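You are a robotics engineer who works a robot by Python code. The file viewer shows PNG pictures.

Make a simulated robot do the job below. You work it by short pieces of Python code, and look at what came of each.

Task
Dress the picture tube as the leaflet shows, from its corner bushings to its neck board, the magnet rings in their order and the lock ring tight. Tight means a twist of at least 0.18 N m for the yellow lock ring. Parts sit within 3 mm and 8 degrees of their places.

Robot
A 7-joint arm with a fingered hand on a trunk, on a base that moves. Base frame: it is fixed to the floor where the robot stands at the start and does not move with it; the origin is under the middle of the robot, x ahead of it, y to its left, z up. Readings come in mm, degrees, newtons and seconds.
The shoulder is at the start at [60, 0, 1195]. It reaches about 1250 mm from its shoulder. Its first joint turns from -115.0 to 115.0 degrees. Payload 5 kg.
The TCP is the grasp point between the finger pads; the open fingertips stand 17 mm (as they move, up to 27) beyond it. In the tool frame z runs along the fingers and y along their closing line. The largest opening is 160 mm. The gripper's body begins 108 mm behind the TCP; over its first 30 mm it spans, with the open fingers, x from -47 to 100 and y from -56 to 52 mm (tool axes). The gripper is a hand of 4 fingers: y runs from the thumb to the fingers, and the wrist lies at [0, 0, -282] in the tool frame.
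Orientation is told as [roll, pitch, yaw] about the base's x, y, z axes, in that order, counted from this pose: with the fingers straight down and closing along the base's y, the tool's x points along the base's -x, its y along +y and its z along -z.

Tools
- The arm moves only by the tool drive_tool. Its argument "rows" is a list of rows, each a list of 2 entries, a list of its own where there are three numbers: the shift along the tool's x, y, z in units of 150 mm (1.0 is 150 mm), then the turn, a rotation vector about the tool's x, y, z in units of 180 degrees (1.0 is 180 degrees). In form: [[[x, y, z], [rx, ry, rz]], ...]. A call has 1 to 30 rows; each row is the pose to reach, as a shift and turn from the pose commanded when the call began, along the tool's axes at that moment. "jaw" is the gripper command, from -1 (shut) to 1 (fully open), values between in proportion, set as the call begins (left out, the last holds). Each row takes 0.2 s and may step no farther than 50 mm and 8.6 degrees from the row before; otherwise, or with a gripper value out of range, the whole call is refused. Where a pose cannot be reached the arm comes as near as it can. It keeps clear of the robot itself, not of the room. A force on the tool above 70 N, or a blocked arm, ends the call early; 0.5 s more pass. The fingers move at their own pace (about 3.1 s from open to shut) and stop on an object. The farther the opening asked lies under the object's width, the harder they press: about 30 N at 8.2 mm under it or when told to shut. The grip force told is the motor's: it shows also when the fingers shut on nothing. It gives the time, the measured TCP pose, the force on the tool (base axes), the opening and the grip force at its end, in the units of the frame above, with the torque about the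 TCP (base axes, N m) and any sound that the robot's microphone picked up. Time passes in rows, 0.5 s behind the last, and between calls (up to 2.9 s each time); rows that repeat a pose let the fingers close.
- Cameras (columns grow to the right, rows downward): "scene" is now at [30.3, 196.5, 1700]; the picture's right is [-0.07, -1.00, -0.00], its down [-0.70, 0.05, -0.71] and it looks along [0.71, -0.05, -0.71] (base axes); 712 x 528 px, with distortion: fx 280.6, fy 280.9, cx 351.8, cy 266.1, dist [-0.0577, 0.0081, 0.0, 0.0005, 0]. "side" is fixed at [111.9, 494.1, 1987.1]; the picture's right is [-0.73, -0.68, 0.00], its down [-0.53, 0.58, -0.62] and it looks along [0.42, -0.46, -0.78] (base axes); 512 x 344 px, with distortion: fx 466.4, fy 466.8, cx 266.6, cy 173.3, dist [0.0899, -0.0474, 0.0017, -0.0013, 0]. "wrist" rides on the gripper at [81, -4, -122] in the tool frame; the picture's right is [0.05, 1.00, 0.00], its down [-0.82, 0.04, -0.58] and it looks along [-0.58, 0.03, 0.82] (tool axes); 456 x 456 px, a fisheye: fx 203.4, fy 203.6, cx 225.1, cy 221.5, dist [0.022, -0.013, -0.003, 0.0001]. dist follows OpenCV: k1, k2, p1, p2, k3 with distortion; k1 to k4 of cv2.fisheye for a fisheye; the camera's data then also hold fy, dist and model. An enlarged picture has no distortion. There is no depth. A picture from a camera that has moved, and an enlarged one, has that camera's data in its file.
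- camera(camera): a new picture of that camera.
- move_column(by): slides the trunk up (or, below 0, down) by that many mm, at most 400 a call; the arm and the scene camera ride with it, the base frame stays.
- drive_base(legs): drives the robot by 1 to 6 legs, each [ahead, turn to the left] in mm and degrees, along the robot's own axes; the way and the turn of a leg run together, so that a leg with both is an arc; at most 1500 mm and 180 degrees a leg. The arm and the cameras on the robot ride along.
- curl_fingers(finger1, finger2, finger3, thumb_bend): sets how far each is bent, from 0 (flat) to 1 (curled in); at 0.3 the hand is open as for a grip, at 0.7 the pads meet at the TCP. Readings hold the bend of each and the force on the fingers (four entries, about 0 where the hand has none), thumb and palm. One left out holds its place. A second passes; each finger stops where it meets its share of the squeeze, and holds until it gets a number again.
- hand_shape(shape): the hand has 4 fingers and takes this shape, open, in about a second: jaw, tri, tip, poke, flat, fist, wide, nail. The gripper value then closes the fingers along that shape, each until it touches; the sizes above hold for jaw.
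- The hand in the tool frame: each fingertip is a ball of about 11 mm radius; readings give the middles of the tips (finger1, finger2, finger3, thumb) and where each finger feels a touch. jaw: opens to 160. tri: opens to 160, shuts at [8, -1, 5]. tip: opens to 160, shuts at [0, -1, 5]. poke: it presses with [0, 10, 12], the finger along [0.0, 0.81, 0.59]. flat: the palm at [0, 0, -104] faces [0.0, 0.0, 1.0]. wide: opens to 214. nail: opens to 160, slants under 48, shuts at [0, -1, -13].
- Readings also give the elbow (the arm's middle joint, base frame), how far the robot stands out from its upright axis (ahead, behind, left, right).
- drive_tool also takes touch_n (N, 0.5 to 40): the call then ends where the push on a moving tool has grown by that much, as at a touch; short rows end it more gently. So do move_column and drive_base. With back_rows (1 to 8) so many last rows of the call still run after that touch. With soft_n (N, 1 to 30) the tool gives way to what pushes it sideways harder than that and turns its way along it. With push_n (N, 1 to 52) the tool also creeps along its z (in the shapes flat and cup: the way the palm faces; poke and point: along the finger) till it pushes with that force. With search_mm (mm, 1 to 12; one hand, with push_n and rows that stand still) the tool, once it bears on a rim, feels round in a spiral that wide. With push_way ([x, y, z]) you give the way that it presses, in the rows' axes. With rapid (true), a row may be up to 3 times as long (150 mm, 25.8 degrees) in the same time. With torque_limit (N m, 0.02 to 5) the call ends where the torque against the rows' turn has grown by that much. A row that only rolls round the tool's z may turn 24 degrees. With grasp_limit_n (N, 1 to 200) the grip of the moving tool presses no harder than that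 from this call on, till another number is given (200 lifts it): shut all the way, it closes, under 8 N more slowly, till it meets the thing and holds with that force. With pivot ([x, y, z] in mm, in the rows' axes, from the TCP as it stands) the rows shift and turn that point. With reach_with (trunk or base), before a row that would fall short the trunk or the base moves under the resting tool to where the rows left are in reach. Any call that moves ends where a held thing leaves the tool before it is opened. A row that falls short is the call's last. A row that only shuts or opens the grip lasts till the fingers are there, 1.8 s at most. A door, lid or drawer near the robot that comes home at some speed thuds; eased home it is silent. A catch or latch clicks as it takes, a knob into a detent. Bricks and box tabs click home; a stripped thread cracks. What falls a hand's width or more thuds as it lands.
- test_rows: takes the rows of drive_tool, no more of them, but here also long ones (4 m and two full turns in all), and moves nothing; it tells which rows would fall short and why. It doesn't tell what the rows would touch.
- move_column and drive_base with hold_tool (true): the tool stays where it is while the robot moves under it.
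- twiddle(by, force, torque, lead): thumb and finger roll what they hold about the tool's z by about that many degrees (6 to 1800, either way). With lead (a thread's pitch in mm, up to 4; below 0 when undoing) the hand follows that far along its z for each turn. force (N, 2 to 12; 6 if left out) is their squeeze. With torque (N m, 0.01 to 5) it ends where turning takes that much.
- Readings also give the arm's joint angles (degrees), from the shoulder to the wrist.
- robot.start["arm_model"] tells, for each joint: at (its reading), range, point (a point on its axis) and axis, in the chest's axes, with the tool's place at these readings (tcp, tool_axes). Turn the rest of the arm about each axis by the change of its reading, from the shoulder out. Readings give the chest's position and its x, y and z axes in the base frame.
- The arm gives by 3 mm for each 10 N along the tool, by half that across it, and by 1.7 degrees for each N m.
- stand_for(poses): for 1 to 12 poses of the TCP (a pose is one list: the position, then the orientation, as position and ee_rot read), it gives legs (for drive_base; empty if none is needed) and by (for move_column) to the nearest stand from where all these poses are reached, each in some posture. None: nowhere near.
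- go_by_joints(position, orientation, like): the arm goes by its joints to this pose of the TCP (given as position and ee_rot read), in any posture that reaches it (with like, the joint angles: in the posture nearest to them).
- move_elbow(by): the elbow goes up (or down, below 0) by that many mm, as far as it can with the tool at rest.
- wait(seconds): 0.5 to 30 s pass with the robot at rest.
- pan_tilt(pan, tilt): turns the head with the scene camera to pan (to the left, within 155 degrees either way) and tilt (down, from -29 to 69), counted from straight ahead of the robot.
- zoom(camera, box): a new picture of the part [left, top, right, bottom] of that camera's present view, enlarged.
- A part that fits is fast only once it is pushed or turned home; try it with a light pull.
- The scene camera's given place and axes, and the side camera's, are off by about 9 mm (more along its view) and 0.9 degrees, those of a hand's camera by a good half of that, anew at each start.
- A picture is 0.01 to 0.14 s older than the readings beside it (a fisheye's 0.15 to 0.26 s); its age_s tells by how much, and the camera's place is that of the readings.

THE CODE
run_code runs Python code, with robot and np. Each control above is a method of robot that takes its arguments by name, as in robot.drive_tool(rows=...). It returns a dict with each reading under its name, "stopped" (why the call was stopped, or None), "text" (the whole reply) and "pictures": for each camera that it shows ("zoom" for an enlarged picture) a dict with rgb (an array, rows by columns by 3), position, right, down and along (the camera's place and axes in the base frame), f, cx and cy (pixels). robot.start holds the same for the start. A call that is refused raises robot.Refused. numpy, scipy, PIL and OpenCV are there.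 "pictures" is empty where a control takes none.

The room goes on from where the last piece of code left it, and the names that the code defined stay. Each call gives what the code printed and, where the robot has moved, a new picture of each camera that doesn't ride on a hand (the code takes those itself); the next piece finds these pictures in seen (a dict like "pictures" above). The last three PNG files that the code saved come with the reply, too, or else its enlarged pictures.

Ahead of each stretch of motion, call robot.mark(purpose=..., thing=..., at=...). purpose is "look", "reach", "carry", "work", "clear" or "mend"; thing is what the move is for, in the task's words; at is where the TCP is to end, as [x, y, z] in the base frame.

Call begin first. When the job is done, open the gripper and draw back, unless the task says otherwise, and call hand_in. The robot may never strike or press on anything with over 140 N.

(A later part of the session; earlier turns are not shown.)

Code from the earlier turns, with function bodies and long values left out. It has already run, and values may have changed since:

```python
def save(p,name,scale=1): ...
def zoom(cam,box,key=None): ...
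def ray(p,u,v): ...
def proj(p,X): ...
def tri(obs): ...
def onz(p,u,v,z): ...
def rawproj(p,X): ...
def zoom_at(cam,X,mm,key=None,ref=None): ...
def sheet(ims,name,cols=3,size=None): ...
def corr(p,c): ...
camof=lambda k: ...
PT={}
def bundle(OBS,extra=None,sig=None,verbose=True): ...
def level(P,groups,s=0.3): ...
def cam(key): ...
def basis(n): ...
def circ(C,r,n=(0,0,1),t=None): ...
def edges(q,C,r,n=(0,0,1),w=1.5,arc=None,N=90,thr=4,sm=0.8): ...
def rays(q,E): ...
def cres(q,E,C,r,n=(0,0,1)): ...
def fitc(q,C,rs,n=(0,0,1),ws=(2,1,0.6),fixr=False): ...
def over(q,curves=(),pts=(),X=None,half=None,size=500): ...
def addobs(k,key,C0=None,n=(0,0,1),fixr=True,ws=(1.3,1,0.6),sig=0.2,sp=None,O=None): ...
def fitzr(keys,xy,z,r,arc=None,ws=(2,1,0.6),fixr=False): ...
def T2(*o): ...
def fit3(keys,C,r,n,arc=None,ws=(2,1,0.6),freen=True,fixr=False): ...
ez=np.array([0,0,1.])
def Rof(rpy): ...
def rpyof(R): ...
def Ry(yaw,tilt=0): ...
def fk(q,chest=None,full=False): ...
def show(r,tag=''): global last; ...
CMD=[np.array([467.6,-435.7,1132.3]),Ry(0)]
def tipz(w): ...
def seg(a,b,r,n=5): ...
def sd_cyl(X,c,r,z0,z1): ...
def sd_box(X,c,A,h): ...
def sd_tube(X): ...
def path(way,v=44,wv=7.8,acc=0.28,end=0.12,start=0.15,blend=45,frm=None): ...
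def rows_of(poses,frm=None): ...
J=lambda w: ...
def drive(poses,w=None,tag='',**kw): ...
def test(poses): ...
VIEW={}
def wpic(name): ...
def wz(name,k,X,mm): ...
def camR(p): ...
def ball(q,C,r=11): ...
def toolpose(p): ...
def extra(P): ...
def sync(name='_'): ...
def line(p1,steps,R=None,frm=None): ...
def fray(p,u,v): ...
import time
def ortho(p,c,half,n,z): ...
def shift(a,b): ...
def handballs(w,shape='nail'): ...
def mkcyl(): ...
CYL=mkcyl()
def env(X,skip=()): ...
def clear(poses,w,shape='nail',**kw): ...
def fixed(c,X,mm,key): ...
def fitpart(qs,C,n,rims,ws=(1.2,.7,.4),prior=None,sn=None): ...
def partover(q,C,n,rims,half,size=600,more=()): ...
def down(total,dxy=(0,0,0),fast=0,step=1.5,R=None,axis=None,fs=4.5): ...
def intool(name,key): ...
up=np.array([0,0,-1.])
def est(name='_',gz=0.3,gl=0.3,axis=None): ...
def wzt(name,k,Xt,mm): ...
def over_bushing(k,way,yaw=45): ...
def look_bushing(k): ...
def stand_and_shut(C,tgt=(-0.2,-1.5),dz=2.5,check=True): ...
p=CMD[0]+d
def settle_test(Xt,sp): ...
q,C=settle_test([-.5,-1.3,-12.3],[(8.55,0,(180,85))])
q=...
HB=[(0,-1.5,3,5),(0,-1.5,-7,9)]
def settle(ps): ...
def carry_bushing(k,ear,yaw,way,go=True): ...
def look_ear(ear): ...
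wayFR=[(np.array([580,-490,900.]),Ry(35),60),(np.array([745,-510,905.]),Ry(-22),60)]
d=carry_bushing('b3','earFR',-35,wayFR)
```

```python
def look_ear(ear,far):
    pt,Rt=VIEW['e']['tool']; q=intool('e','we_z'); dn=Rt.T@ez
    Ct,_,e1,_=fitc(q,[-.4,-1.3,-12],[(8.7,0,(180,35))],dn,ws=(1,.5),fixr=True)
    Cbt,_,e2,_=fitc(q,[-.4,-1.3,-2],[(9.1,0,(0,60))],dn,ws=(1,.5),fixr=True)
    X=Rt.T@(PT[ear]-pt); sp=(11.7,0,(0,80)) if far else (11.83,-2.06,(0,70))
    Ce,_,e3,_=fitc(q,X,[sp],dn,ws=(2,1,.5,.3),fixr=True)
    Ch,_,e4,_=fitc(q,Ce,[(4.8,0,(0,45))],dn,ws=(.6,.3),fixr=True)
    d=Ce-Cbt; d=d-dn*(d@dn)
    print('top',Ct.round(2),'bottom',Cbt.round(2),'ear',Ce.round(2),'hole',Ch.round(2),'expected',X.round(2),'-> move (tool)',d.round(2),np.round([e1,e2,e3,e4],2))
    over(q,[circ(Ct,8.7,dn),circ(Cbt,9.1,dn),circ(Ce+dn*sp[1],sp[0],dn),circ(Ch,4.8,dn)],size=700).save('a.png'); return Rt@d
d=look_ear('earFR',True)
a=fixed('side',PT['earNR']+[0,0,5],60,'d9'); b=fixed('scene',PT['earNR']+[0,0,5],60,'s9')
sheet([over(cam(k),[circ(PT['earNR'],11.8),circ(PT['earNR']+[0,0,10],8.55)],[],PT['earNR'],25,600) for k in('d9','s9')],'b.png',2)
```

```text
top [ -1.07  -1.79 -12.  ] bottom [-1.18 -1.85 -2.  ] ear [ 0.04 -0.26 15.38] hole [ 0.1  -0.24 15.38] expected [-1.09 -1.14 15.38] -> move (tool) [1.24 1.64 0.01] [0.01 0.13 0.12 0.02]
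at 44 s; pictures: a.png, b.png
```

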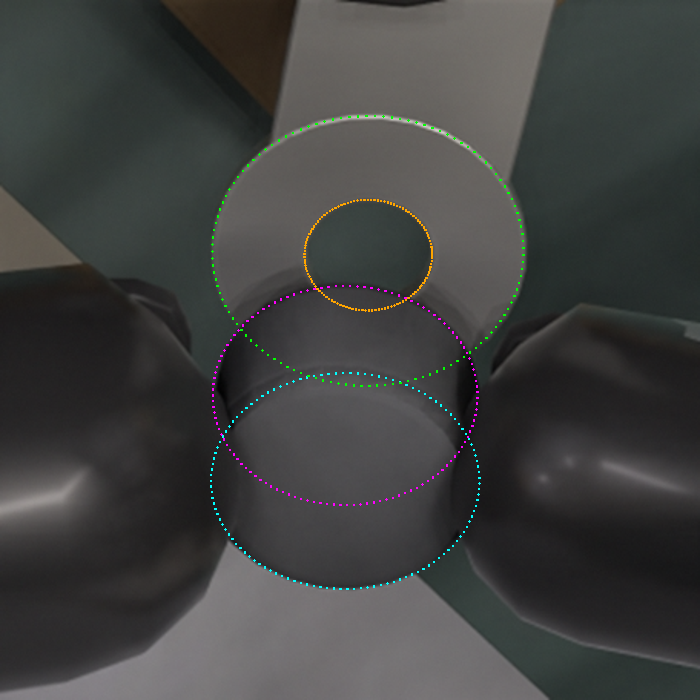

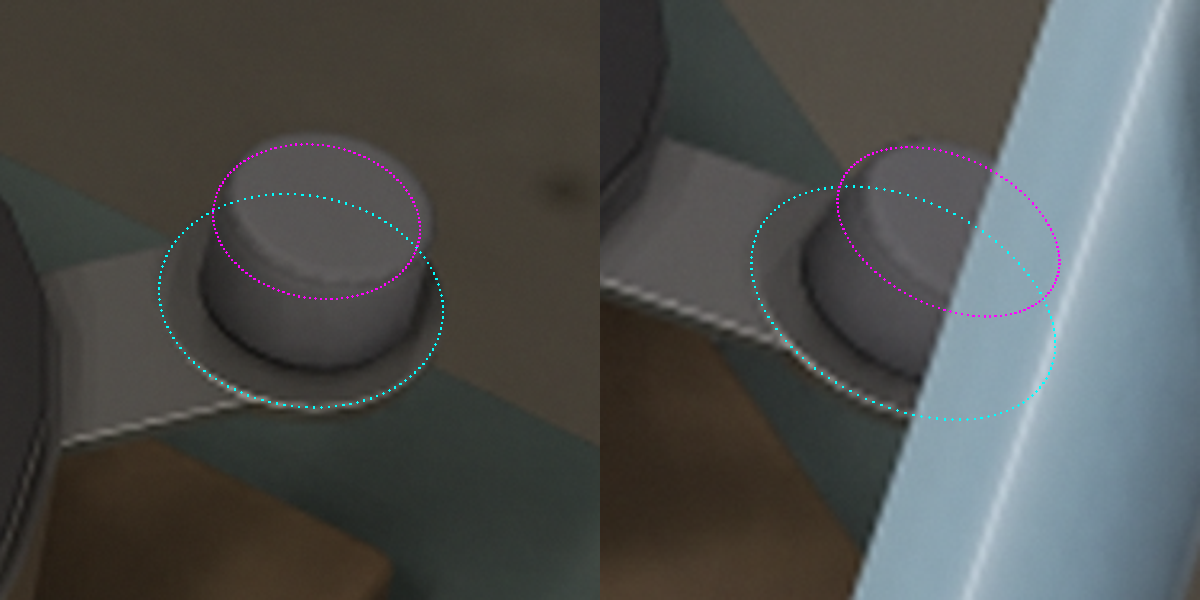

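```python
def near_hole(d,ear,far,z=816.5):
    p=CMD[0]+d; p[2]=z
    ps=[(CMD[0]+d*0.7+[0,0,-2.5],CMD[1]),(np.array([*p[:2],z+2.5]),CMD[1]),(np.array([*p[:2],z+.3]),CMD[1]),(p,CMD[1])]
    drive(ps,tag='mouth'); est('e'); wzt('e','z',[0,-1.5,0],48); return look_ear(ear,far)
def press_bushing(d,n=13):
    robot.mark(purpose='work',thing='corner bushing',at=[*CMD[0][:2].round().tolist(),807])
    p=CMD[0]+d; ps=[(p+[0,0,-.5],CMD[1])]+[(p+[0,0,-2.0],CMD[1])]*n
    r=drive(ps,tag='press',push_n=10,grasp_limit_n=10)
    est('e',gz=1); q=wzt('e','z',[0,-1.5,-2],48); over(q,[circ([-.2,-1.3,-12],8.7),circ([-.2,-1.3,-2],9.1)],size=700).save('b.png'); return r
d=near_hole(d,'earFR',True)
if np.linalg.norm(d)<1.3: press_bushing(d*0.7)
```

```text
mouth t 44.5 pos [791.6, -403.1, 816.7] rot [0.0, 0.1, -34.9] F [-0.4, -0.6, 0.8] T [0.01, -0.01, -0.01] w 13.5 gf 5.6 ff [0.1, 2.6, 0.1, 0.0, 3.1, 0.0] stop None
    touch: [-, [-0.1, 7.5, -12.5], -, [-0.9, -10.9, -11.4]]
    joints allow a turn about the tool's z of: [290.0, -120.0]
   read-cmd [-1.   0.3  0.2] [0.03 0.08 0.07] tips [-0.5, 15.9, -11.8] [-0.1, -21.5, -13.9] q [35.7, 64.3, 12.6, 68.8, -15.0, 48.5, -75.2] chest [0.1, -0.9, 1195.8]
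   meas [ 791.2  -403.45  816.53] meas-cmd [-1.45 -0.09  0.03] [0.08 0.04 0.13] -> cmd [ 792.21 -403.39  816.51]
top [ -1.    -1.88 -12.  ] bottom [-0.86 -1.83 -2.  ] ear [-1.02 -1.93  6.57] hole [-1.28 -1.53  6.57] expected [-2.7  -2.27  6.57] -> move (tool) [-0.14 -0.09 -0.  ] [0.02 0.09 0.04 0.08]
press t 47.5 pos [792.9, -402.4, 809.8] rot [0.2, -0.1, -34.9] F [1.6, 0.5, 8.9] T [0.01, -0.02, 0.01] w 12.6 gf 9.7 ff [0.0, 11.2, 0.0, 0.0, 11.2, 0.0] stop None
    mean force: [-0.45, 0.19, 8.78]
    touch: [-, [0.0, 7.7, -7.6], -, [0.1, -8.5, -15.1]]
    joints allow a turn about the tool's z of: [290.0, -120.0]
   read-cmd [ 0.6  1.1 -4.7] [ 0.07 -0.21  0.05] tips [0.4, 14.7, -13.0] [0.3, -19.0, -15.9] q [35.7, 65.0, 12.6, 68.4, -15.1, 48.0, -75.2] chest [-0.4, -0.6, 1195.9]
   meas [ 792.89 -403.09  809.18] meas-cmd [ 0.39  0.34 -8.  ] [ 0.08 -0.22  0.09] -> cmd [ 792.38 -403.4   806.51]
at 48 s; pictures: scene, side, a.png, b.png
```

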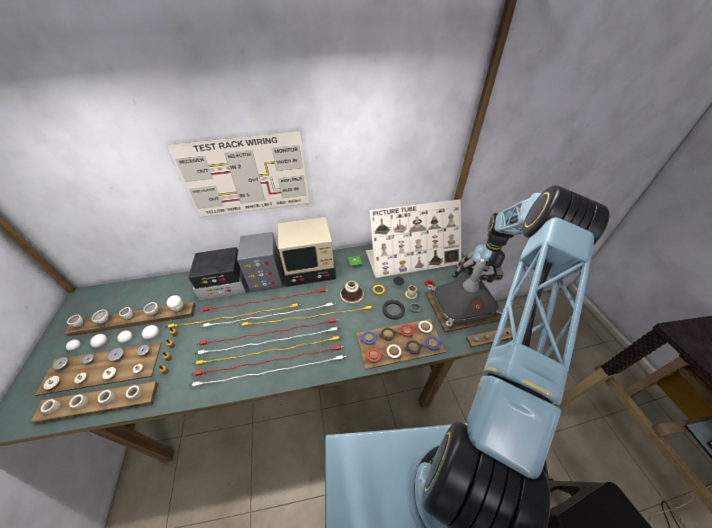

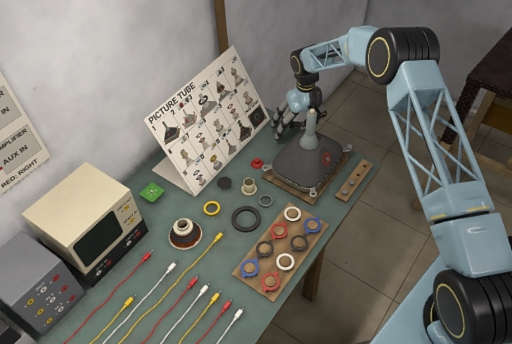

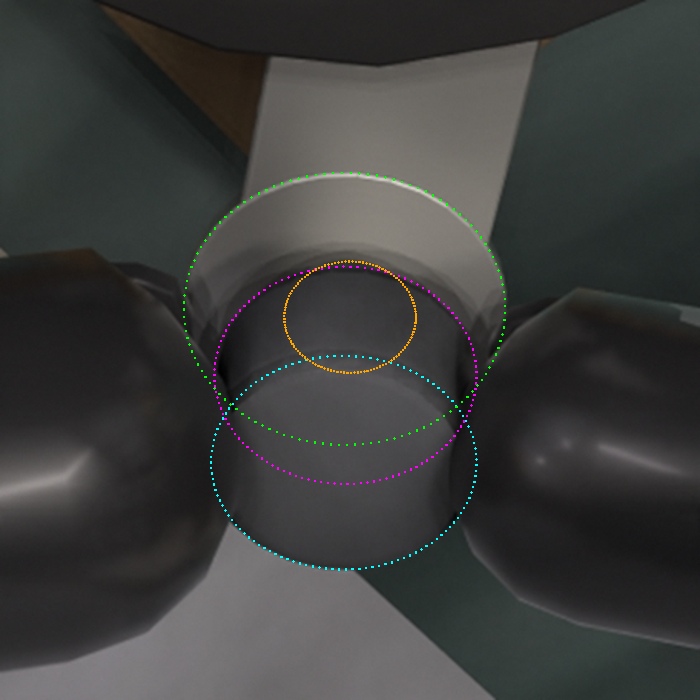

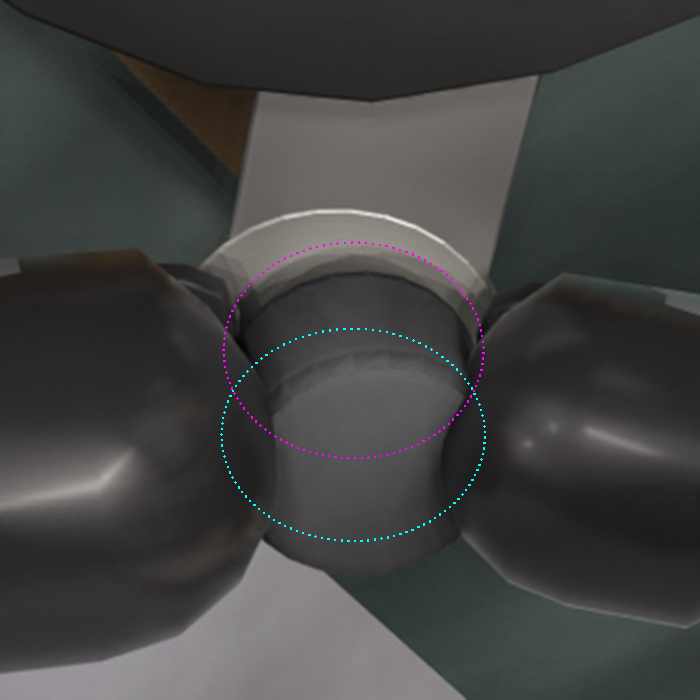

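```python
robot.mark(purpose='mend',thing='corner bushing',at=[792,-405,808])
d=CMD[1]@np.array([0,-1.9,0]); ps=[(CMD[0]+d*0.5,CMD[1])]+[(CMD[0]+d,CMD[1])]*6
r=drive(ps,tag='upright',push_n=10)
est('e',gz=1); q=wzt('e','z',[0,-1.5,-2],48); over(q,[circ([-.2,-1.3,-12],8.7),circ([-.2,-1.3,-2],9.1)],size=700).save('b.png')
```

```text
upright t 49.2 pos [791.4, -403.7, 807.3] rot [0.1, -0.1, -34.9] F [1.5, 0.0, 10.6] T [-0.02, 0.04, 0.02] w 12.3 gf 9.9 ff [0.1, 12.6, 0.1, 0.1, 13.2, 0.0] stop None
    mean force: [0.65, 0.93, 7.53]
    touch: [-, [0.3, 7.7, -10.6], -, [-0.9, -9.5, -10.9]]
    joints allow a turn about the tool's z of: [290.0, -120.0]
    heard: snap
   read-cmd [0.1 1.3 0.8] [-0.02 -0.15  0.05] tips [0.0, 13.9, -12.6] [-0.2, -18.9, -15.3] q [35.7, 65.2, 12.5, 68.4, -15.2, 47.8, -75.3] chest [-0.4, -0.6, 1195.9]
   meas [ 791.91 -404.81  805.89] meas-cmd [ 0.4   0.14 -3.8 ] [-0.01 -0.17  0.11] -> cmd [ 791.41 -404.91  802.71]
at 49 s; pictures: scene, side, b.png
```

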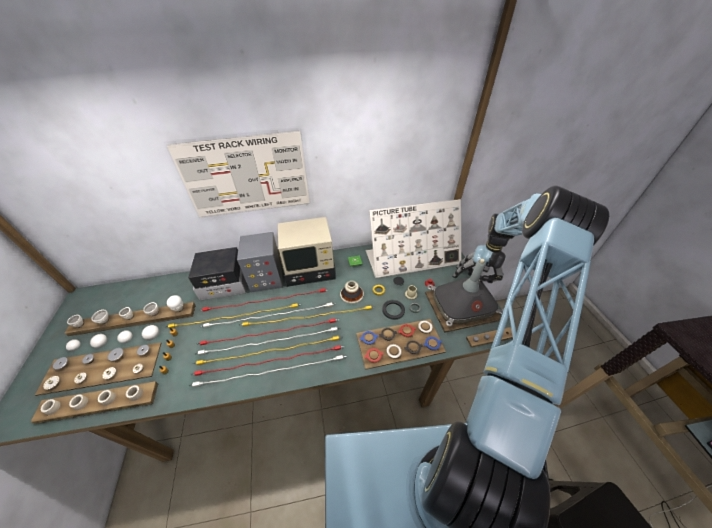

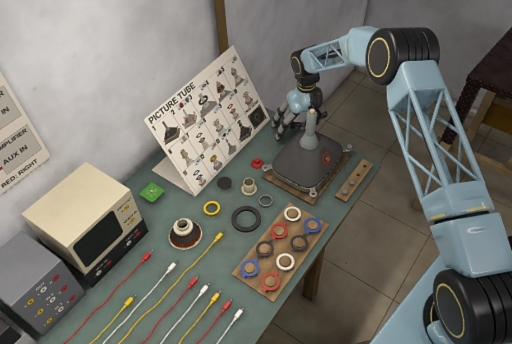

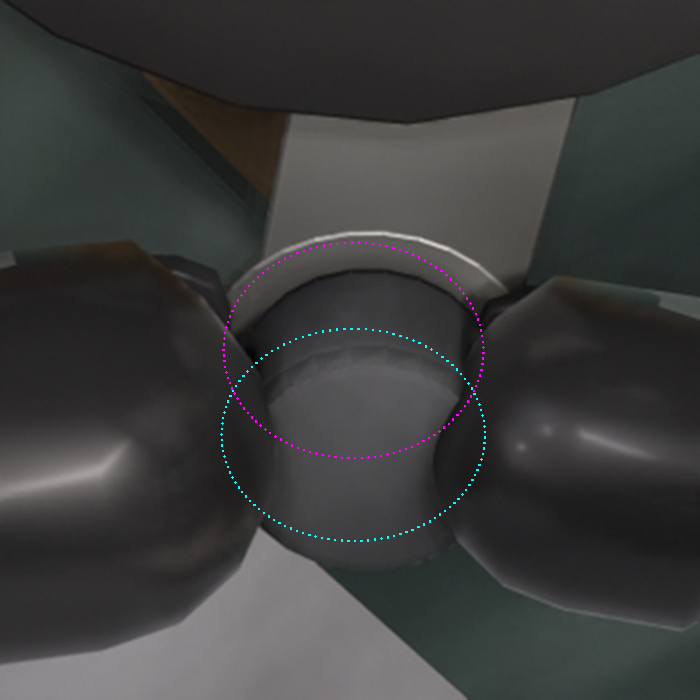

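```python
CYL['seat_earFR']=(PT['earFR'],9,810,821)
def let_go(thing,w,rise=22,steps=(1.5,1.5,3,7,9)):
    robot.mark(purpose='clear',thing=thing,at=(CMD[0]+[0,0,rise]).round().tolist())
    return drive(line(CMD[0]+[0,0,rise],steps),w=w,tag='let go',grasp_limit_n=30)
def over_bushing(k,way,yaw=45,go=True):
    Rg=Ry(yaw); pg=np.array([*PT[k][:2],0])+[0.0,-0.2,0]-Rg@[-0.2,-1.6,0]
    frm=(CMD[0]+[0,0,22],CMD[1])
    ps=settle(path([(frm[0]+[0,0,35],CMD[1],20)]+way+[(pg+[0,0,830],Rg,25),(pg+[0,0,775],Rg)],end=0.06,acc=0.25,start=0.25,frm=frm)); c=clear(ps,28,n=5); print(len(ps),c)
    if not go: return
    assert c[0][0]>2
    let_go('corner bushing',28)
    robot.mark(purpose='reach',thing='corner bushing',at=[*pg[:2].round().tolist(),770])
    drive(ps,tag='over '+k); return look_bushing(k)
back=[(np.array([745,-510,905.]),Ry(-22),60),(np.array([570,-480,895.]),Ry(38),60)]
over_bushing('b2',back,go=False)
```

```text
21 [(5.1, 'pinch', 'holder', 20), (5.7, 'pinch', 'b2', 20), (7.1, 'fingers', 'holder', 20), (9.4, 'fingers', 'b1', 20), (10.3, 'pinch', 'b1', 20)]
at 49 s; pictures: none, as the robot has not moved
```

```python
def take_bushing(C):
    C=stand_and_shut(C)
    if abs(C[0]+0.4)<1.3 and abs(C[1]+1.3)<2 and last['ft_force'][2]>1.2:
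        drive([(CMD[0],CMD[1])]*4,w=0,tag='shut',push_n=3,grasp_limit_n=5)
        est('g',gz=1); q=wzt('g','b',[0,-2,-8],55); over(q,[circ([-.2,-1.3,-12],8.7),circ([-.2,-1.3,-2],9.1)],size=600).save('b.png'); return True
C=over_bushing('b2',back)
ok=take_bushing(C); print(ok)
```

```text
21 [(5.1, 'pinch', 'holder', 20), (5.7, 'pinch', 'b2', 20), (7.1, 'fingers', 'holder', 20), (9.4, 'fingers', 'b1', 20), (10.3, 'pinch', 'b1', 20)]
let go t 50.7 pos [791.7, -405.5, 824.5] rot [0.1, 0.1, -34.8] F [0.1, -0.9, 0.2] T [0.01, 0.01, 0.02] w 28.1 gf 0.0 ff [0.1, 0.1, 0.1, 0.0, 0.0, 0.0] stop None
    joints allow a turn about the tool's z of: [290.0, -120.0]
   read-cmd [ 0.3 -0.6 -0.2] [0.1  0.01 0.15] tips [0.0, 24.9, -13.2] [-0.3, -27.2, -13.1] q [35.9, 63.8, 12.7, 68.8, -15.0, 48.9, -75.4] chest [0.2, -0.9, 1195.8]
over b2 t 55.0 pos [528.6, -342.0, 773.8] rot [0.2, 0.0, 44.8] F [-0.7, -0.2, -0.3] T [-0.01, -0.04, -0.01] w 28.6 gf 0.0 ff [0.1, 0.1, 0.1, 0.0, 0.0, 0.0] stop None
    joints allow a turn about the tool's z of: [360.0, -60.0]
   read-cmd [-0.6  0.3 -1.2] [ 0.14  0.14 -0.2 ] tips [0.0, 24.9, -13.2] [-0.3, -27.2, -13.1] q [51.9, 51.8, 19.2, 113.6, -43.4, 22.1, -133.3] chest [0.2, -0.9, 1195.8]
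   meas [ 529.37 -342.76  772.54] meas-cmd [ 0.16 -0.44 -2.46] [ 0.13  0.2  -0.22] -> cmd [ 529.25 -342.46  774.26]
bushing in tool [ 1.66 -1.24 -8.85] expected [-0.46 -1.14 -8.85] 0.06379558054812466
stand t 56.2 pos [528.4, -342.4, 770.2] rot [0.1, 0.0, 44.8] F [1.1, -0.1, 4.0] T [-0.01, -0.05, -0.01] w 29.1 gf 0.0 ff [0.0, 2.0, 0.0, 0.0, 2.4, 0.0] stop None
    mean force: [-0.52, 0.2, 3.71]
    touch: [-, [-0.3, 18.1, -1.9], -, [0.4, -26.7, -1.9]]
    joints allow a turn about the tool's z of: [360.0, -60.0]
   read-cmd [ 0.6  1.2 -1.6] [ 0.04  0.03 -0.16] tips [0.0, 24.9, -13.2] [-0.3, -27.2, -13.1] q [51.7, 52.1, 18.7, 113.7, -43.6, 21.6, -133.0] chest [-0.1, -0.8, 1195.9]
   meas [ 527.86 -343.55  769.56] meas-cmd [-0.06  0.05 -3.4 ] [ 0.04  0.07 -0.15] -> cmd [ 527.74 -343.57  768.36]
bushing in tool [ -2.05  -2.16 -12.  ] 0.05197374042235129
None
at 56 s; pictures: scene, side, a.png
```

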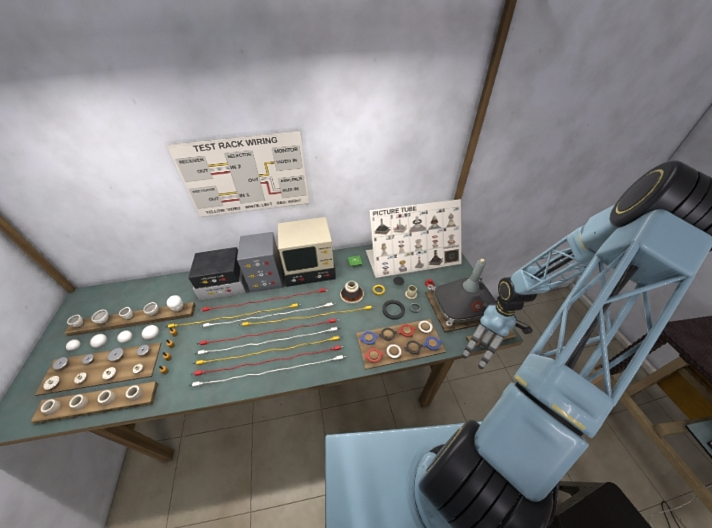

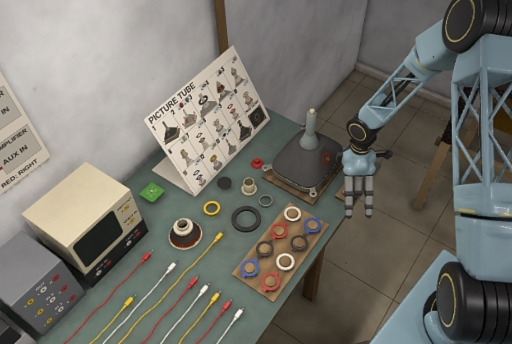

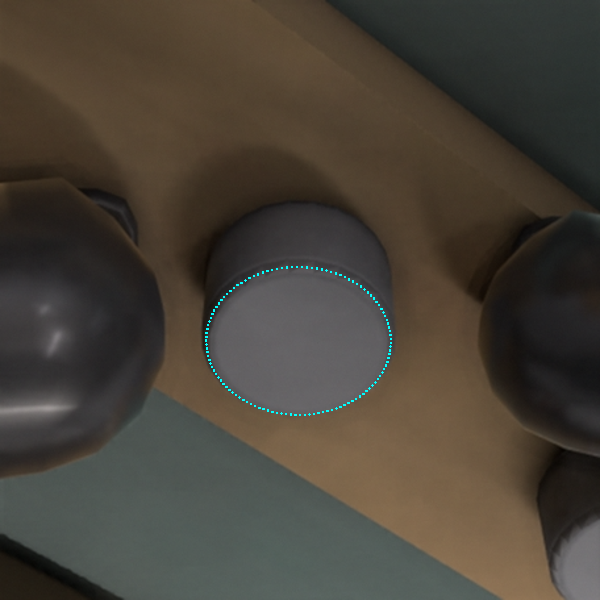

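```python
def settle(ps):
    """ease the end, so that the 0.2 s old picture behind the call shows the hand at rest"""
    a,b=ps[-2],ps[-1]; return ps[:-1]+[(b[0]+(a[0]-b[0])*0.1,b[1]),(b[0]+(a[0]-b[0])*0.02,b[1]),b]
d=CMD[1]@np.array([-1.3,-0.6,0])
drive([(CMD[0]+d+[0,0,0.6],CMD[1])]+[(CMD[0]+d,CMD[1])]*4,w=0,tag='shut',push_n=3,grasp_limit_n=5)
est('g',gz=1); q=wzt('g','b',[0,-2,-8],55); over(q,[circ([-.2,-1.3,-12],8.7),circ([-.2,-1.3,-2],9.1)],size=600).save('b.png')
def carry_bushing(k,ear,yaw,way,go=True):
    R1=Ry(yaw); tgt=PT[ear]-R1@[-0.6,-1.5,0]; tgt[2]=821
    ps=line(CMD[0]+[0,0,21],[5,8,8])
    ps+=settle(path([(ps[-1][0]+[0,0,45],CMD[1],20)]+way+[(tgt+[0,0,38],R1,22),(tgt,R1)],start=0.3,frm=ps[-1],end=0.06,acc=0.25))
    c=clear(ps[3:],16,skip=[k],held=HB,n=5); print(len(ps),c)
    if not go: test(ps); return
    assert c[0][0]>2.5
    robot.mark(purpose='carry',thing='corner bushing',at=[*tgt[:2].round().tolist(),807])
    drive(ps,tag='over '+ear); CYL.pop(k,None); est('e'); wzt('e','z',[0,-1.5,0],48); return look_ear(ear,ear[3]=='F')
wayNL=[(np.array([520,-270,875.]),Ry(30),60),(np.array([560,-205,880.]),Ry(-22),40)]
carry_bushing('b2','earNL',-35,wayNL,go=False)
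```

```text
shut t 57.7 pos [529.2, -342.5, 769.2] rot [0.1, 0.0, 44.8] F [-0.3, -0.3, 2.3] T [0.0, -0.02, 0.01] w 14.3 gf 5.1 ff [0.0, 4.2, 0.0, 0.0, 5.0, 0.0] stop None
    mean force: [0.29, 0.11, 3.18]
    touch: [-, [0.2, 7.9, -12.5], -, [0.2, -13.6, -9.0]]
    joints allow a turn about the tool's z of: [360.0, -60.0]
   read-cmd [0.1 0.6 0.8] [ 0.04  0.03 -0.16] tips [-0.7, 16.1, -12.2] [0.0, -21.2, -13.4] q [51.6, 52.1, 18.8, 113.5, -43.6, 21.7, -133.0] chest [-0.0, -0.8, 1195.8]
   meas [ 529.93 -343.14  768.73] meas-cmd [ 0.89 -0.01 -0.32] [ 0.02  0.08 -0.14] -> cmd [ 529.35 -343.08  768.04]
21 [(3.0, 'held', 'earNL', 17), (14.1, 'pinch', 'earNL', 17), (15.5, 'held', 'tube', 17), (18.4, 'pinch', 'tube', 17), (20.0, 'fingers', 'earNL', 17)]
every row is in reach
fingertips at the last pose, as now bent (base frame): [[623.0, -95.0, 829.0], [591.0, -192.0, 835.0], [672.0, -129.0, 829.0], [570.0, -222.0, 837.0]]
at 58 s; pictures: scene, side, b.png
```

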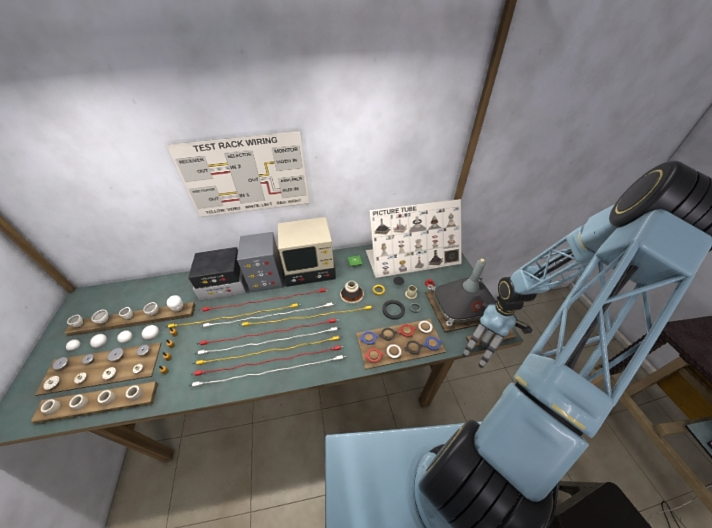

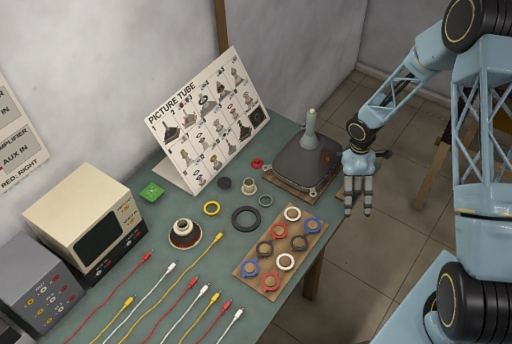

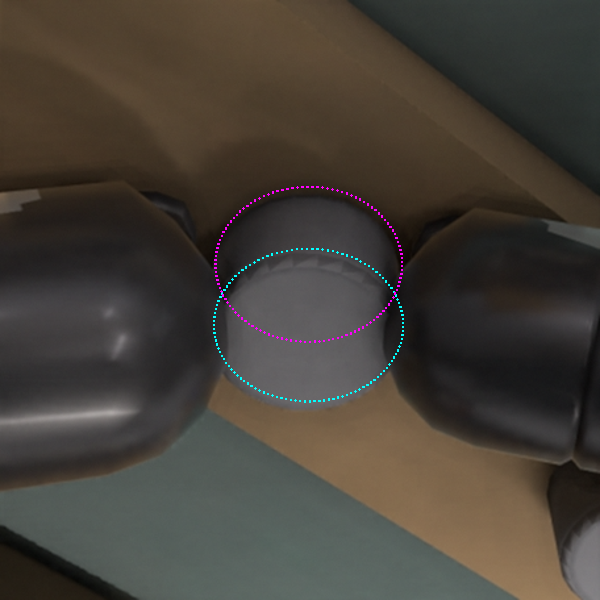

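```python
d=carry_bushing('b2','earNL',-35,wayNL)
```

```text
21 [(3.0, 'held', 'earNL', 17), (14.1, 'pinch', 'earNL', 17), (15.5, 'held', 'tube', 17), (18.4, 'pinch', 'tube', 17), (20.0, 'fingers', 'earNL', 17)]
over earNL t 62.1 pos [582.7, -203.9, 822.3] rot [0.0, 0.0, -34.9] F [0.1, 0.1, -0.1] T [0.02, 0.0, -0.01] w 13.6 gf 5.5 ff [0.0, 3.7, 0.0, 0.0, 3.6, 0.1] stop None
    touch: [-, [-0.1, 7.2, -11.7], -, [0.0, -10.9, -11.6]]
    joints allow a turn about the tool's z of: [310.0, -150.0]
   read-cmd [0.4 1.6 1.3] [0.  0.  0.1] tips [-0.7, 16.1, -12.2] [0.0, -21.2, -13.4] q [26.0, 43.5, 5.6, 118.1, -12.3, 18.9, -65.5] chest [0.1, -0.8, 1195.8]
   meas [ 582.73 -205.03  821.72] meas-cmd [0.43 0.45 0.72] [-0.02  0.04  0.09] -> cmd [ 582.43 -205.35  821.22]
top [ -0.99  -1.62 -12.  ] bottom [-0.94 -1.55 -2.  ] ear [-0.37 -1.92 11.55] hole [ 0.51 -1.93 11.55] expected [-0.55 -1.89 11.55] -> move (tool) [ 0.59 -0.39  0.  ] [0.02 0.14 0.03 0.01]
at 62 s; pictures: scene, side, a.png
```

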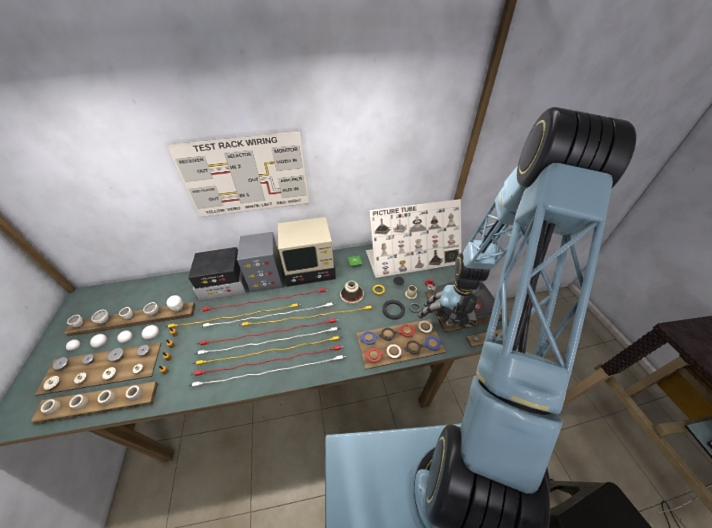

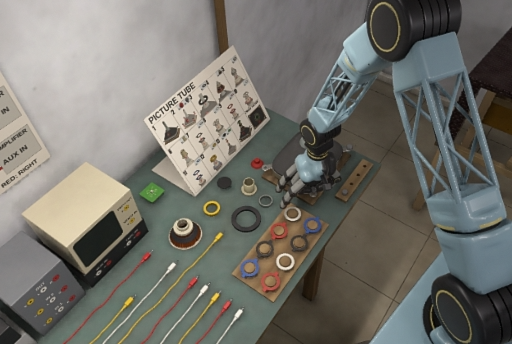

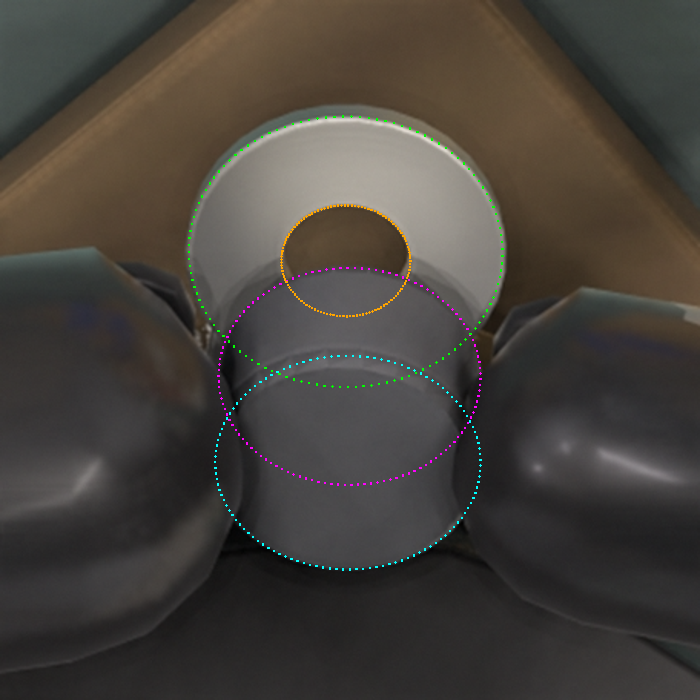

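```python
d=CMD[1]@np.array([1.0,-0.45,0]); p=CMD[0]+d
drive([(p+[0,0,-2],CMD[1]),(p+[0,0,-4.5],CMD[1])],tag='mouth',grasp_limit_n=8)
r=press_bushing(np.zeros(3),n=12)
```

```text
mouth t 63.0 pos [581.6, -205.2, 818.7] rot [-0.2, -0.1, -34.8] F [0.2, 1.1, -0.1] T [-0.02, 0.0, -0.02] w 12.3 gf 7.7 ff [0.1, 6.5, 0.0, 0.1, 6.3, 0.0] stop None
    touch: [-, [0.1, 7.1, -11.8], -, [-0.2, -10.3, -11.5]]
    joints allow a turn about the tool's z of: [310.0, -150.0]
   read-cmd [ 0.2 -0.1  2. ] [-0.22  0.02  0.18] tips [0.0, 15.1, -12.1] [0.0, -20.3, -14.1] q [26.0, 43.9, 5.4, 118.2, -12.4, 18.4, -65.4] chest [0.1, -0.7, 1195.8]
press t 65.7 pos [580.8, -204.8, 808.2] rot [-0.1, -0.1, -34.9] F [-0.3, -0.2, 7.1] T [0.02, 0.0, 0.01] w 12.8 gf 9.9 ff [0.0, 12.6, 0.0, 0.0, 12.0, 0.0] stop None
    mean force: [0.09, -0.17, 6.68]
    touch: [-, [-0.4, 8.1, -10.7], -, [-0.3, -9.4, -12.5]]
    joints allow a turn about the tool's z of: [310.0, -150.0]
    heard: snap
   read-cmd [-0.6  0.3 -6.5] [-0.14 -0.03  0.08] tips [0.0, 15.1, -12.1] [-0.6, -19.6, -15.2] q [25.7, 45.2, 5.1, 117.9, -12.6, 17.3, -65.2] chest [-0.2, -0.6, 1195.9]
   meas [ 581.49 -205.76  807.27] meas-cmd [ 0.18 -0.59 -9.58] [-0.12 -0.04  0.11] -> cmd [ 581.41 -205.32  805.14]
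at 66 s; pictures: scene, side, b.png
```

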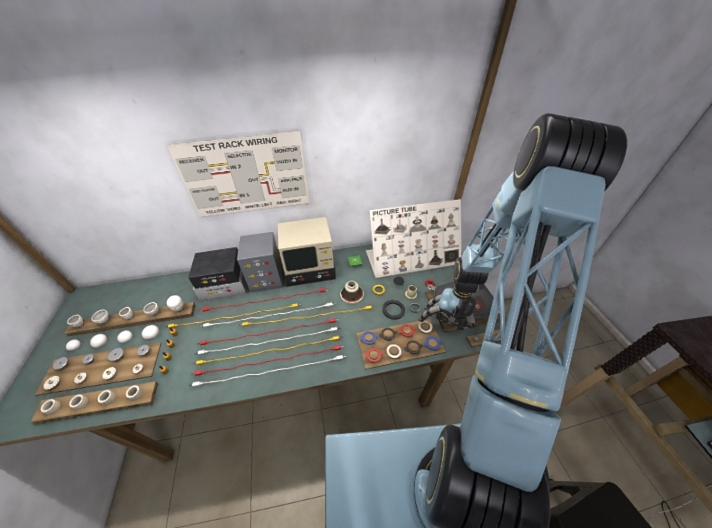

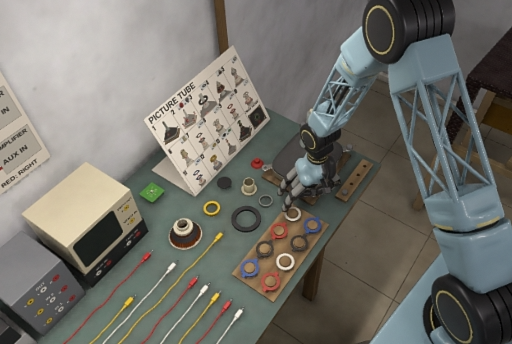

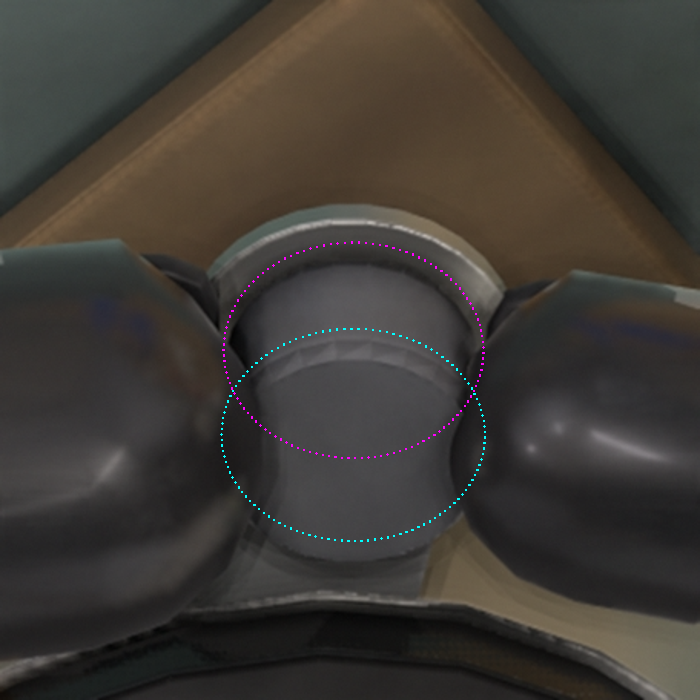

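```python
drive([(CMD[0],CMD[1])]*4,tag='press',push_n=10); est('e',gz=1); q=wzt('e','z',[0,-1.5,-2],48); im0=over(q,[circ([-.2,-1.3,-12],8.7),circ([-.2,-1.3,-2],9.1)],size=600); im0.save('c.png')
CYL['seat_earNL']=(PT['earNL'],9,810,821)
back=[(np.array([555,-205,880.]),Ry(-20),40),(np.array([522,-265,870.]),Ry(32),50)]
C=over_bushing('b1',back)
ok=take_bushing(C); print(ok)
```

```text
press t 66.9 pos [580.7, -205.1, 806.8] rot [0.0, -0.1, -34.8] F [-0.5, 0.2, 11.0] T [-0.01, 0.0, 0.0] w 13.5 gf 9.6 ff [0.1, 16.3, 0.1, 0.0, 13.8, 0.0] stop None
    mean force: [-0.1, 0.23, 9.06]
    touch: [-, [0.2, 7.2, -10.1], -, [0.3, -10.4, -12.8]]
    joints allow a turn about the tool's z of: [310.0, -150.0]
   read-cmd [-0.7  0.2  1.7] [-0.05 -0.09  0.18] tips [-0.2, 14.2, -13.2] [-0.6, -19.6, -15.2] q [25.7, 45.3, 5.1, 117.9, -12.6, 17.3, -65.2] chest [-0.4, -0.5, 1195.9]
   meas [ 580.9  -205.97  805.99] meas-cmd [-0.43 -0.68 -2.45] [-0.07 -0.1   0.17] -> cmd [ 581.28 -205.52  802.69]
19 [(5.1, 'pinch', 'holder', 18), (5.7, 'pinch', 'b1', 18), (7.1, 'fingers', 'holder', 18), (13.3, 'idle', 'table', 18), (15.2, 'fingers', 'b1', 18)]
let go t 68.3 pos [580.1, -202.9, 824.7] rot [-0.1, -0.1, -34.8] F [-0.1, 0.9, -0.6] T [-0.03, 0.03, 0.01] w 27.7 gf 0.0 ff [0.0, 0.0, 0.0, 0.0, 0.0, 0.0] stop None
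    joints allow a turn about the tool's z of: [310.0, -150.0]
   read-cmd [-1.2  2.6  0. ] [-0.14 -0.03  0.18] tips [0.4, 24.9, -12.4] [0.1, -27.1, -14.1] q [26.1, 43.2, 5.7, 118.6, -12.5, 18.8, -65.3] chest [0.1, -0.6, 1195.8]
over b1 t 72.2 pos [523.5, -296.4, 775.7] rot [-0.1, -0.2, 45.0] F [-0.2, 0.9, 0.4] T [0.0, 0.01, 0.0] w 28.0 gf 0.1 ff [0.0, 0.0, 0.0, 0.1, 0.0, 0.0] stop None
    joints allow a turn about the tool's z of: [360.0, -70.0]
   read-cmd [0.3 1.3 0.7] [ 0.07 -0.21 -0.  ] tips [0.4, 24.9, -12.4] [0.1, -27.1, -14.1] q [47.7, 49.9, 17.7, 118.6, -47.1, 18.3, -125.5] chest [-0.0, -0.9, 1195.8]
   meas [ 523.76 -296.48  774.51] meas-cmd [ 0.51  1.2  -0.49] [ 0.02 -0.19 -0.02] -> cmd [ 523.4  -297.32  774.85]
bushing in tool [ 0.63 -2.6  -7.55] expected [ 0.43 -1.79 -7.55] 0.03998772611902864
stand t 73.4 pos [522.1, -298.4, 770.6] rot [0.0, -0.2, 45.0] F [-0.4, 0.7, 2.2] T [0.03, -0.02, 0.0] w 28.6 gf 0.1 ff [0.0, 2.5, 0.1, 0.1, 0.3, 0.0] stop None
    mean force: [-0.49, 0.7, 1.4]
    touch: [-, [0.3, 18.7, -1.6], -, -]
    joints allow a turn about the tool's z of: [360.0, -70.0]
   read-cmd [-1.5  0.3 -1.8] [ 0.14 -0.1   0.  ] tips [-0.5, 24.2, -11.0] [0.1, -27.1, -14.1] q [47.5, 50.5, 17.3, 118.3, -47.4, 18.0, -125.3] chest [-0.0, -0.7, 1195.9]
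   meas [ 523.16 -298.74  769.38] meas-cmd [-0.37 -0.17 -3.64] [ 0.04 -0.15  0.  ] -> cmd [ 523.48 -298.73  768.72]
bushing in tool [ -0.83  -1.79 -12.  ] 0.043995250226100804
shut t 74.7 pos [522.4, -298.6, 769.9] rot [-0.1, -0.2, 45.0] F [0.3, -0.9, 2.6] T [-0.05, -0.01, 0.04] w 15.7 gf 4.4 ff [0.1, 3.8, 0.0, 0.0, 4.2, 0.0] stop None
    mean force: [-0.05, -0.07, 3.01]
    touch: [-, [-0.1, 9.6, -10.3], -, [-0.2, -13.9, -9.0]]
    joints allow a turn about the tool's z of: [360.0, -70.0]
   read-cmd [-1.1  0.1  1.2] [ 0.06 -0.15  0.  ] tips [0.3, 16.2, -12.8] [-0.1, -20.7, -15.5] q [47.4, 50.5, 17.2, 118.3, -47.5, 17.8, -125.2] chest [-0.0, -0.8, 1195.8]
   meas [ 523.61 -298.79  769.28] meas-cmd [ 0.08  0.07 -0.22] [-0.03 -0.18  0.01] -> cmd [ 523.5  -298.71  768.5 ]
True
at 75 s; pictures: scene, side, c.png, a.png, b.png
```

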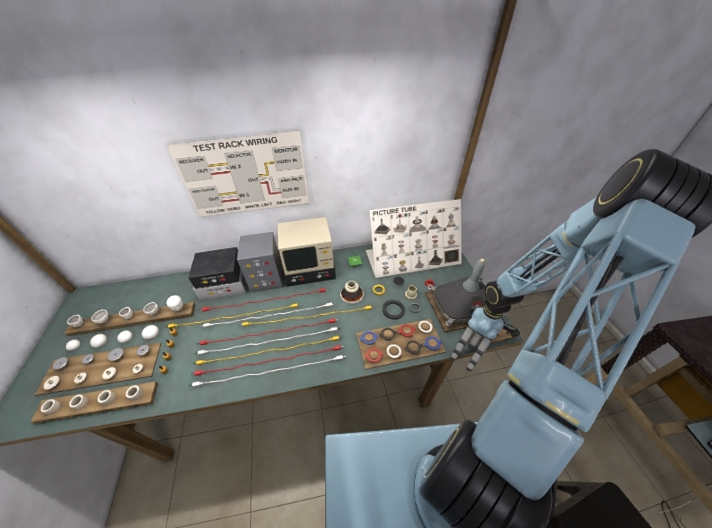

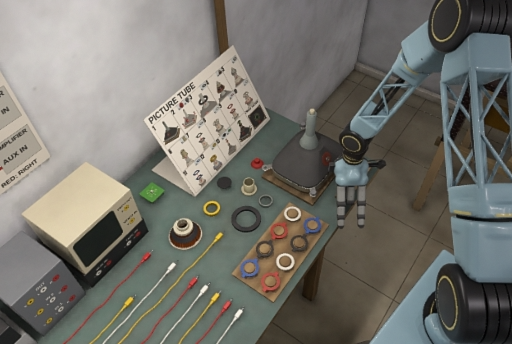

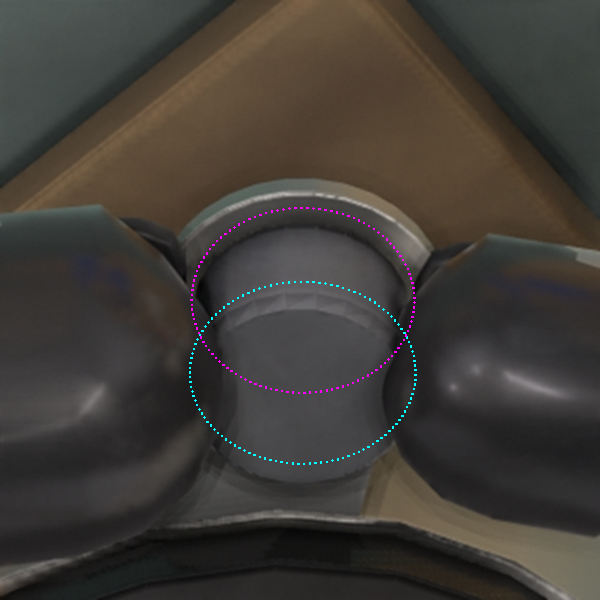

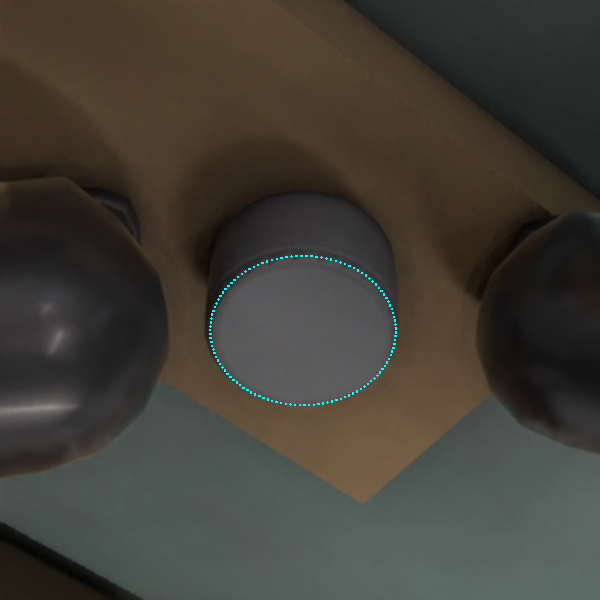

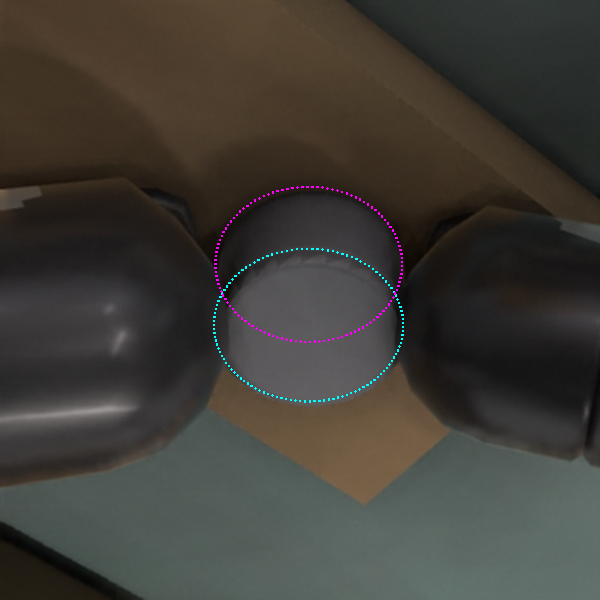

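```python
wayFL=[(np.array([560,-215,875.]),Ry(45),60),(np.array([690,-165,885.]),Ry(45),60)]
carry_bushing('b1','earFL',45,wayFL,go=False)
d=carry_bushing('b1','earFL',45,wayFL)
```

```text
18 [(3.0, 'held', 'earFL', 14), (14.1, 'pinch', 'earFL', 14), (14.5, 'held', 'tube', 14), (16.1, 'pinch', 'tube', 14), (19.1, 'fingers', 'tube', 14)]
every row is in reach
fingertips at the last pose, as now bent (base frame): [[656.0, -119.0, 831.0], [749.0, -170.0, 835.0], [698.0, -76.0, 832.0], [775.0, -196.0, 837.0]]
18 [(3.0, 'held', 'earFL', 14), (14.1, 'pinch', 'earFL', 14), (14.5, 'held', 'tube', 14), (16.1, 'pinch', 'tube', 14), (19.1, 'fingers', 'tube', 14)]
over earFL t 78.5 pos [761.4, -181.3, 821.9] rot [0.0, 0.0, 44.8] F [-0.9, 0.1, 0.2] T [-0.01, -0.01, 0.0] w 13.2 gf 5.1 ff [0.1, 4.1, 0.1, 0.0, 3.9, 0.0] stop None
    touch: [-, [0.1, 7.5, -11.6], -, [0.7, -10.8, -10.9]]
    joints allow a turn about the tool's z of: [360.0, -60.0]
   read-cmd [0.4 0.8 0.9] [ 0.   0.  -0.2] tips [-0.6, 15.8, -12.4] [-0.8, -21.3, -13.7] q [33.5, 57.2, 27.9, 92.0, -37.4, 40.3, -122.2] chest [0.2, -0.8, 1195.8]
   meas [ 761.19 -181.88  821.21] meas-cmd [0.18 0.2  0.21] [-0.04 -0.   -0.16] -> cmd [ 761.06 -182.02  821.06]
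top [ -0.69  -1.41 -12.  ] bottom [-0.67 -1.34 -2.  ] ear [ 0.7  -1.59 11.18] hole [ 0.46 -1.62 11.18] expected [-0.44 -1.5  11.18] -> move (tool) [ 1.39 -0.27  0.  ] [0.02 0.03 0.06 0.01]
at 79 s; pictures: scene, side, a.png
```

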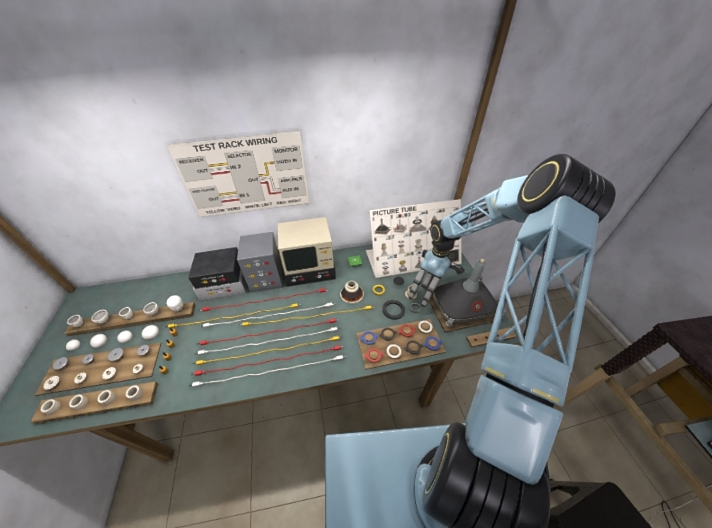

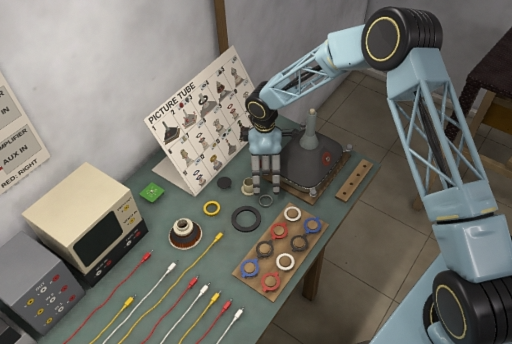

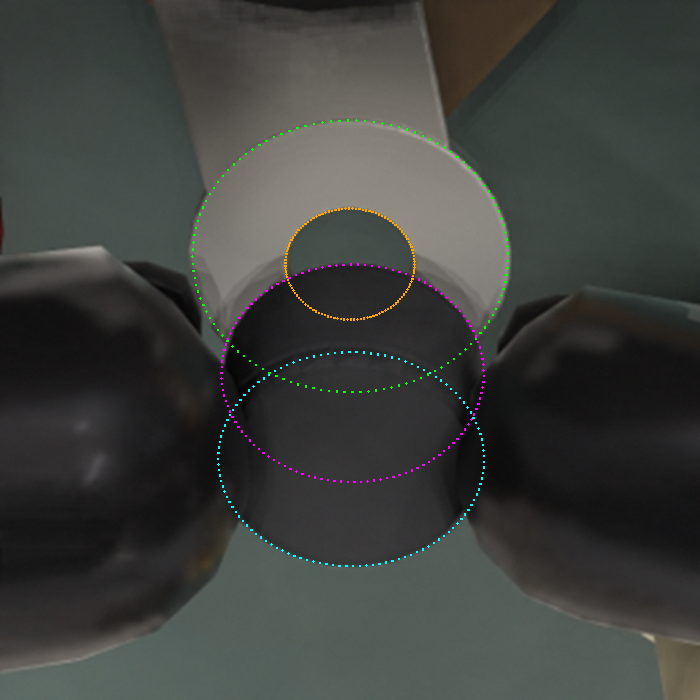

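```python
d=CMD[1]@np.array([0.75,-0.35,0]); p=CMD[0]+d
drive([(p+[0,0,-2],CMD[1]),(p+[0,0,-4.5],CMD[1])],tag='mouth',grasp_limit_n=8)
r=press_bushing(np.zeros(3),n=15)
```

```text
mouth t 79.4 pos [759.1, -181.8, 817.2] rot [-0.1, 0.0, 44.8] F [0.9, -0.3, 1.9] T [0.04, -0.02, 0.0] w 11.9 gf 7.9 ff [0.1, 6.9, 0.1, 0.0, 7.5, 0.1] stop None
    touch: [-, [-0.2, 7.4, -11.2], -, [-0.5, -10.5, -11.0]]
    joints allow a turn about the tool's z of: [360.0, -60.0]
   read-cmd [-1.7  1.   0.6] [-0.06 -0.07 -0.17] tips [0.0, 14.8, -11.8] [0.2, -19.4, -14.2] q [33.4, 57.6, 27.6, 92.0, -37.6, 39.9, -122.1] chest [0.1, -0.8, 1195.8]
press t 82.7 pos [760.4, -181.4, 806.7] rot [-0.2, -0.1, 44.8] F [1.4, -0.4, 10.0] T [-0.04, -0.04, 0.01] w 14.4 gf 9.7 ff [0.0, 14.1, 0.0, 0.1, 14.5, 0.1] stop None
    mean force: [0.47, -0.38, 7.1]
    touch: [-, [0.0, 8.4, -10.4], -, [0.1, -10.0, -12.7]]
    joints allow a turn about the tool's z of: [360.0, -60.0]
    heard: snap
   read-cmd [-0.4  1.4 -7.9] [-0.06 -0.21 -0.17] tips [0.7, 15.7, -13.8] [0.7, -20.2, -14.4] q [33.1, 58.5, 27.1, 91.7, -38.0, 39.1, -121.9] chest [-0.4, -0.6, 1195.9]
   meas [ 760.8  -182.22  805.81] meas-cmd [ -0.18   0.64 -11.75] [-0.02 -0.21 -0.12] -> cmd [ 760.72 -182.61  802.81]
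at 83 s; pictures: scene, side, b.png
```

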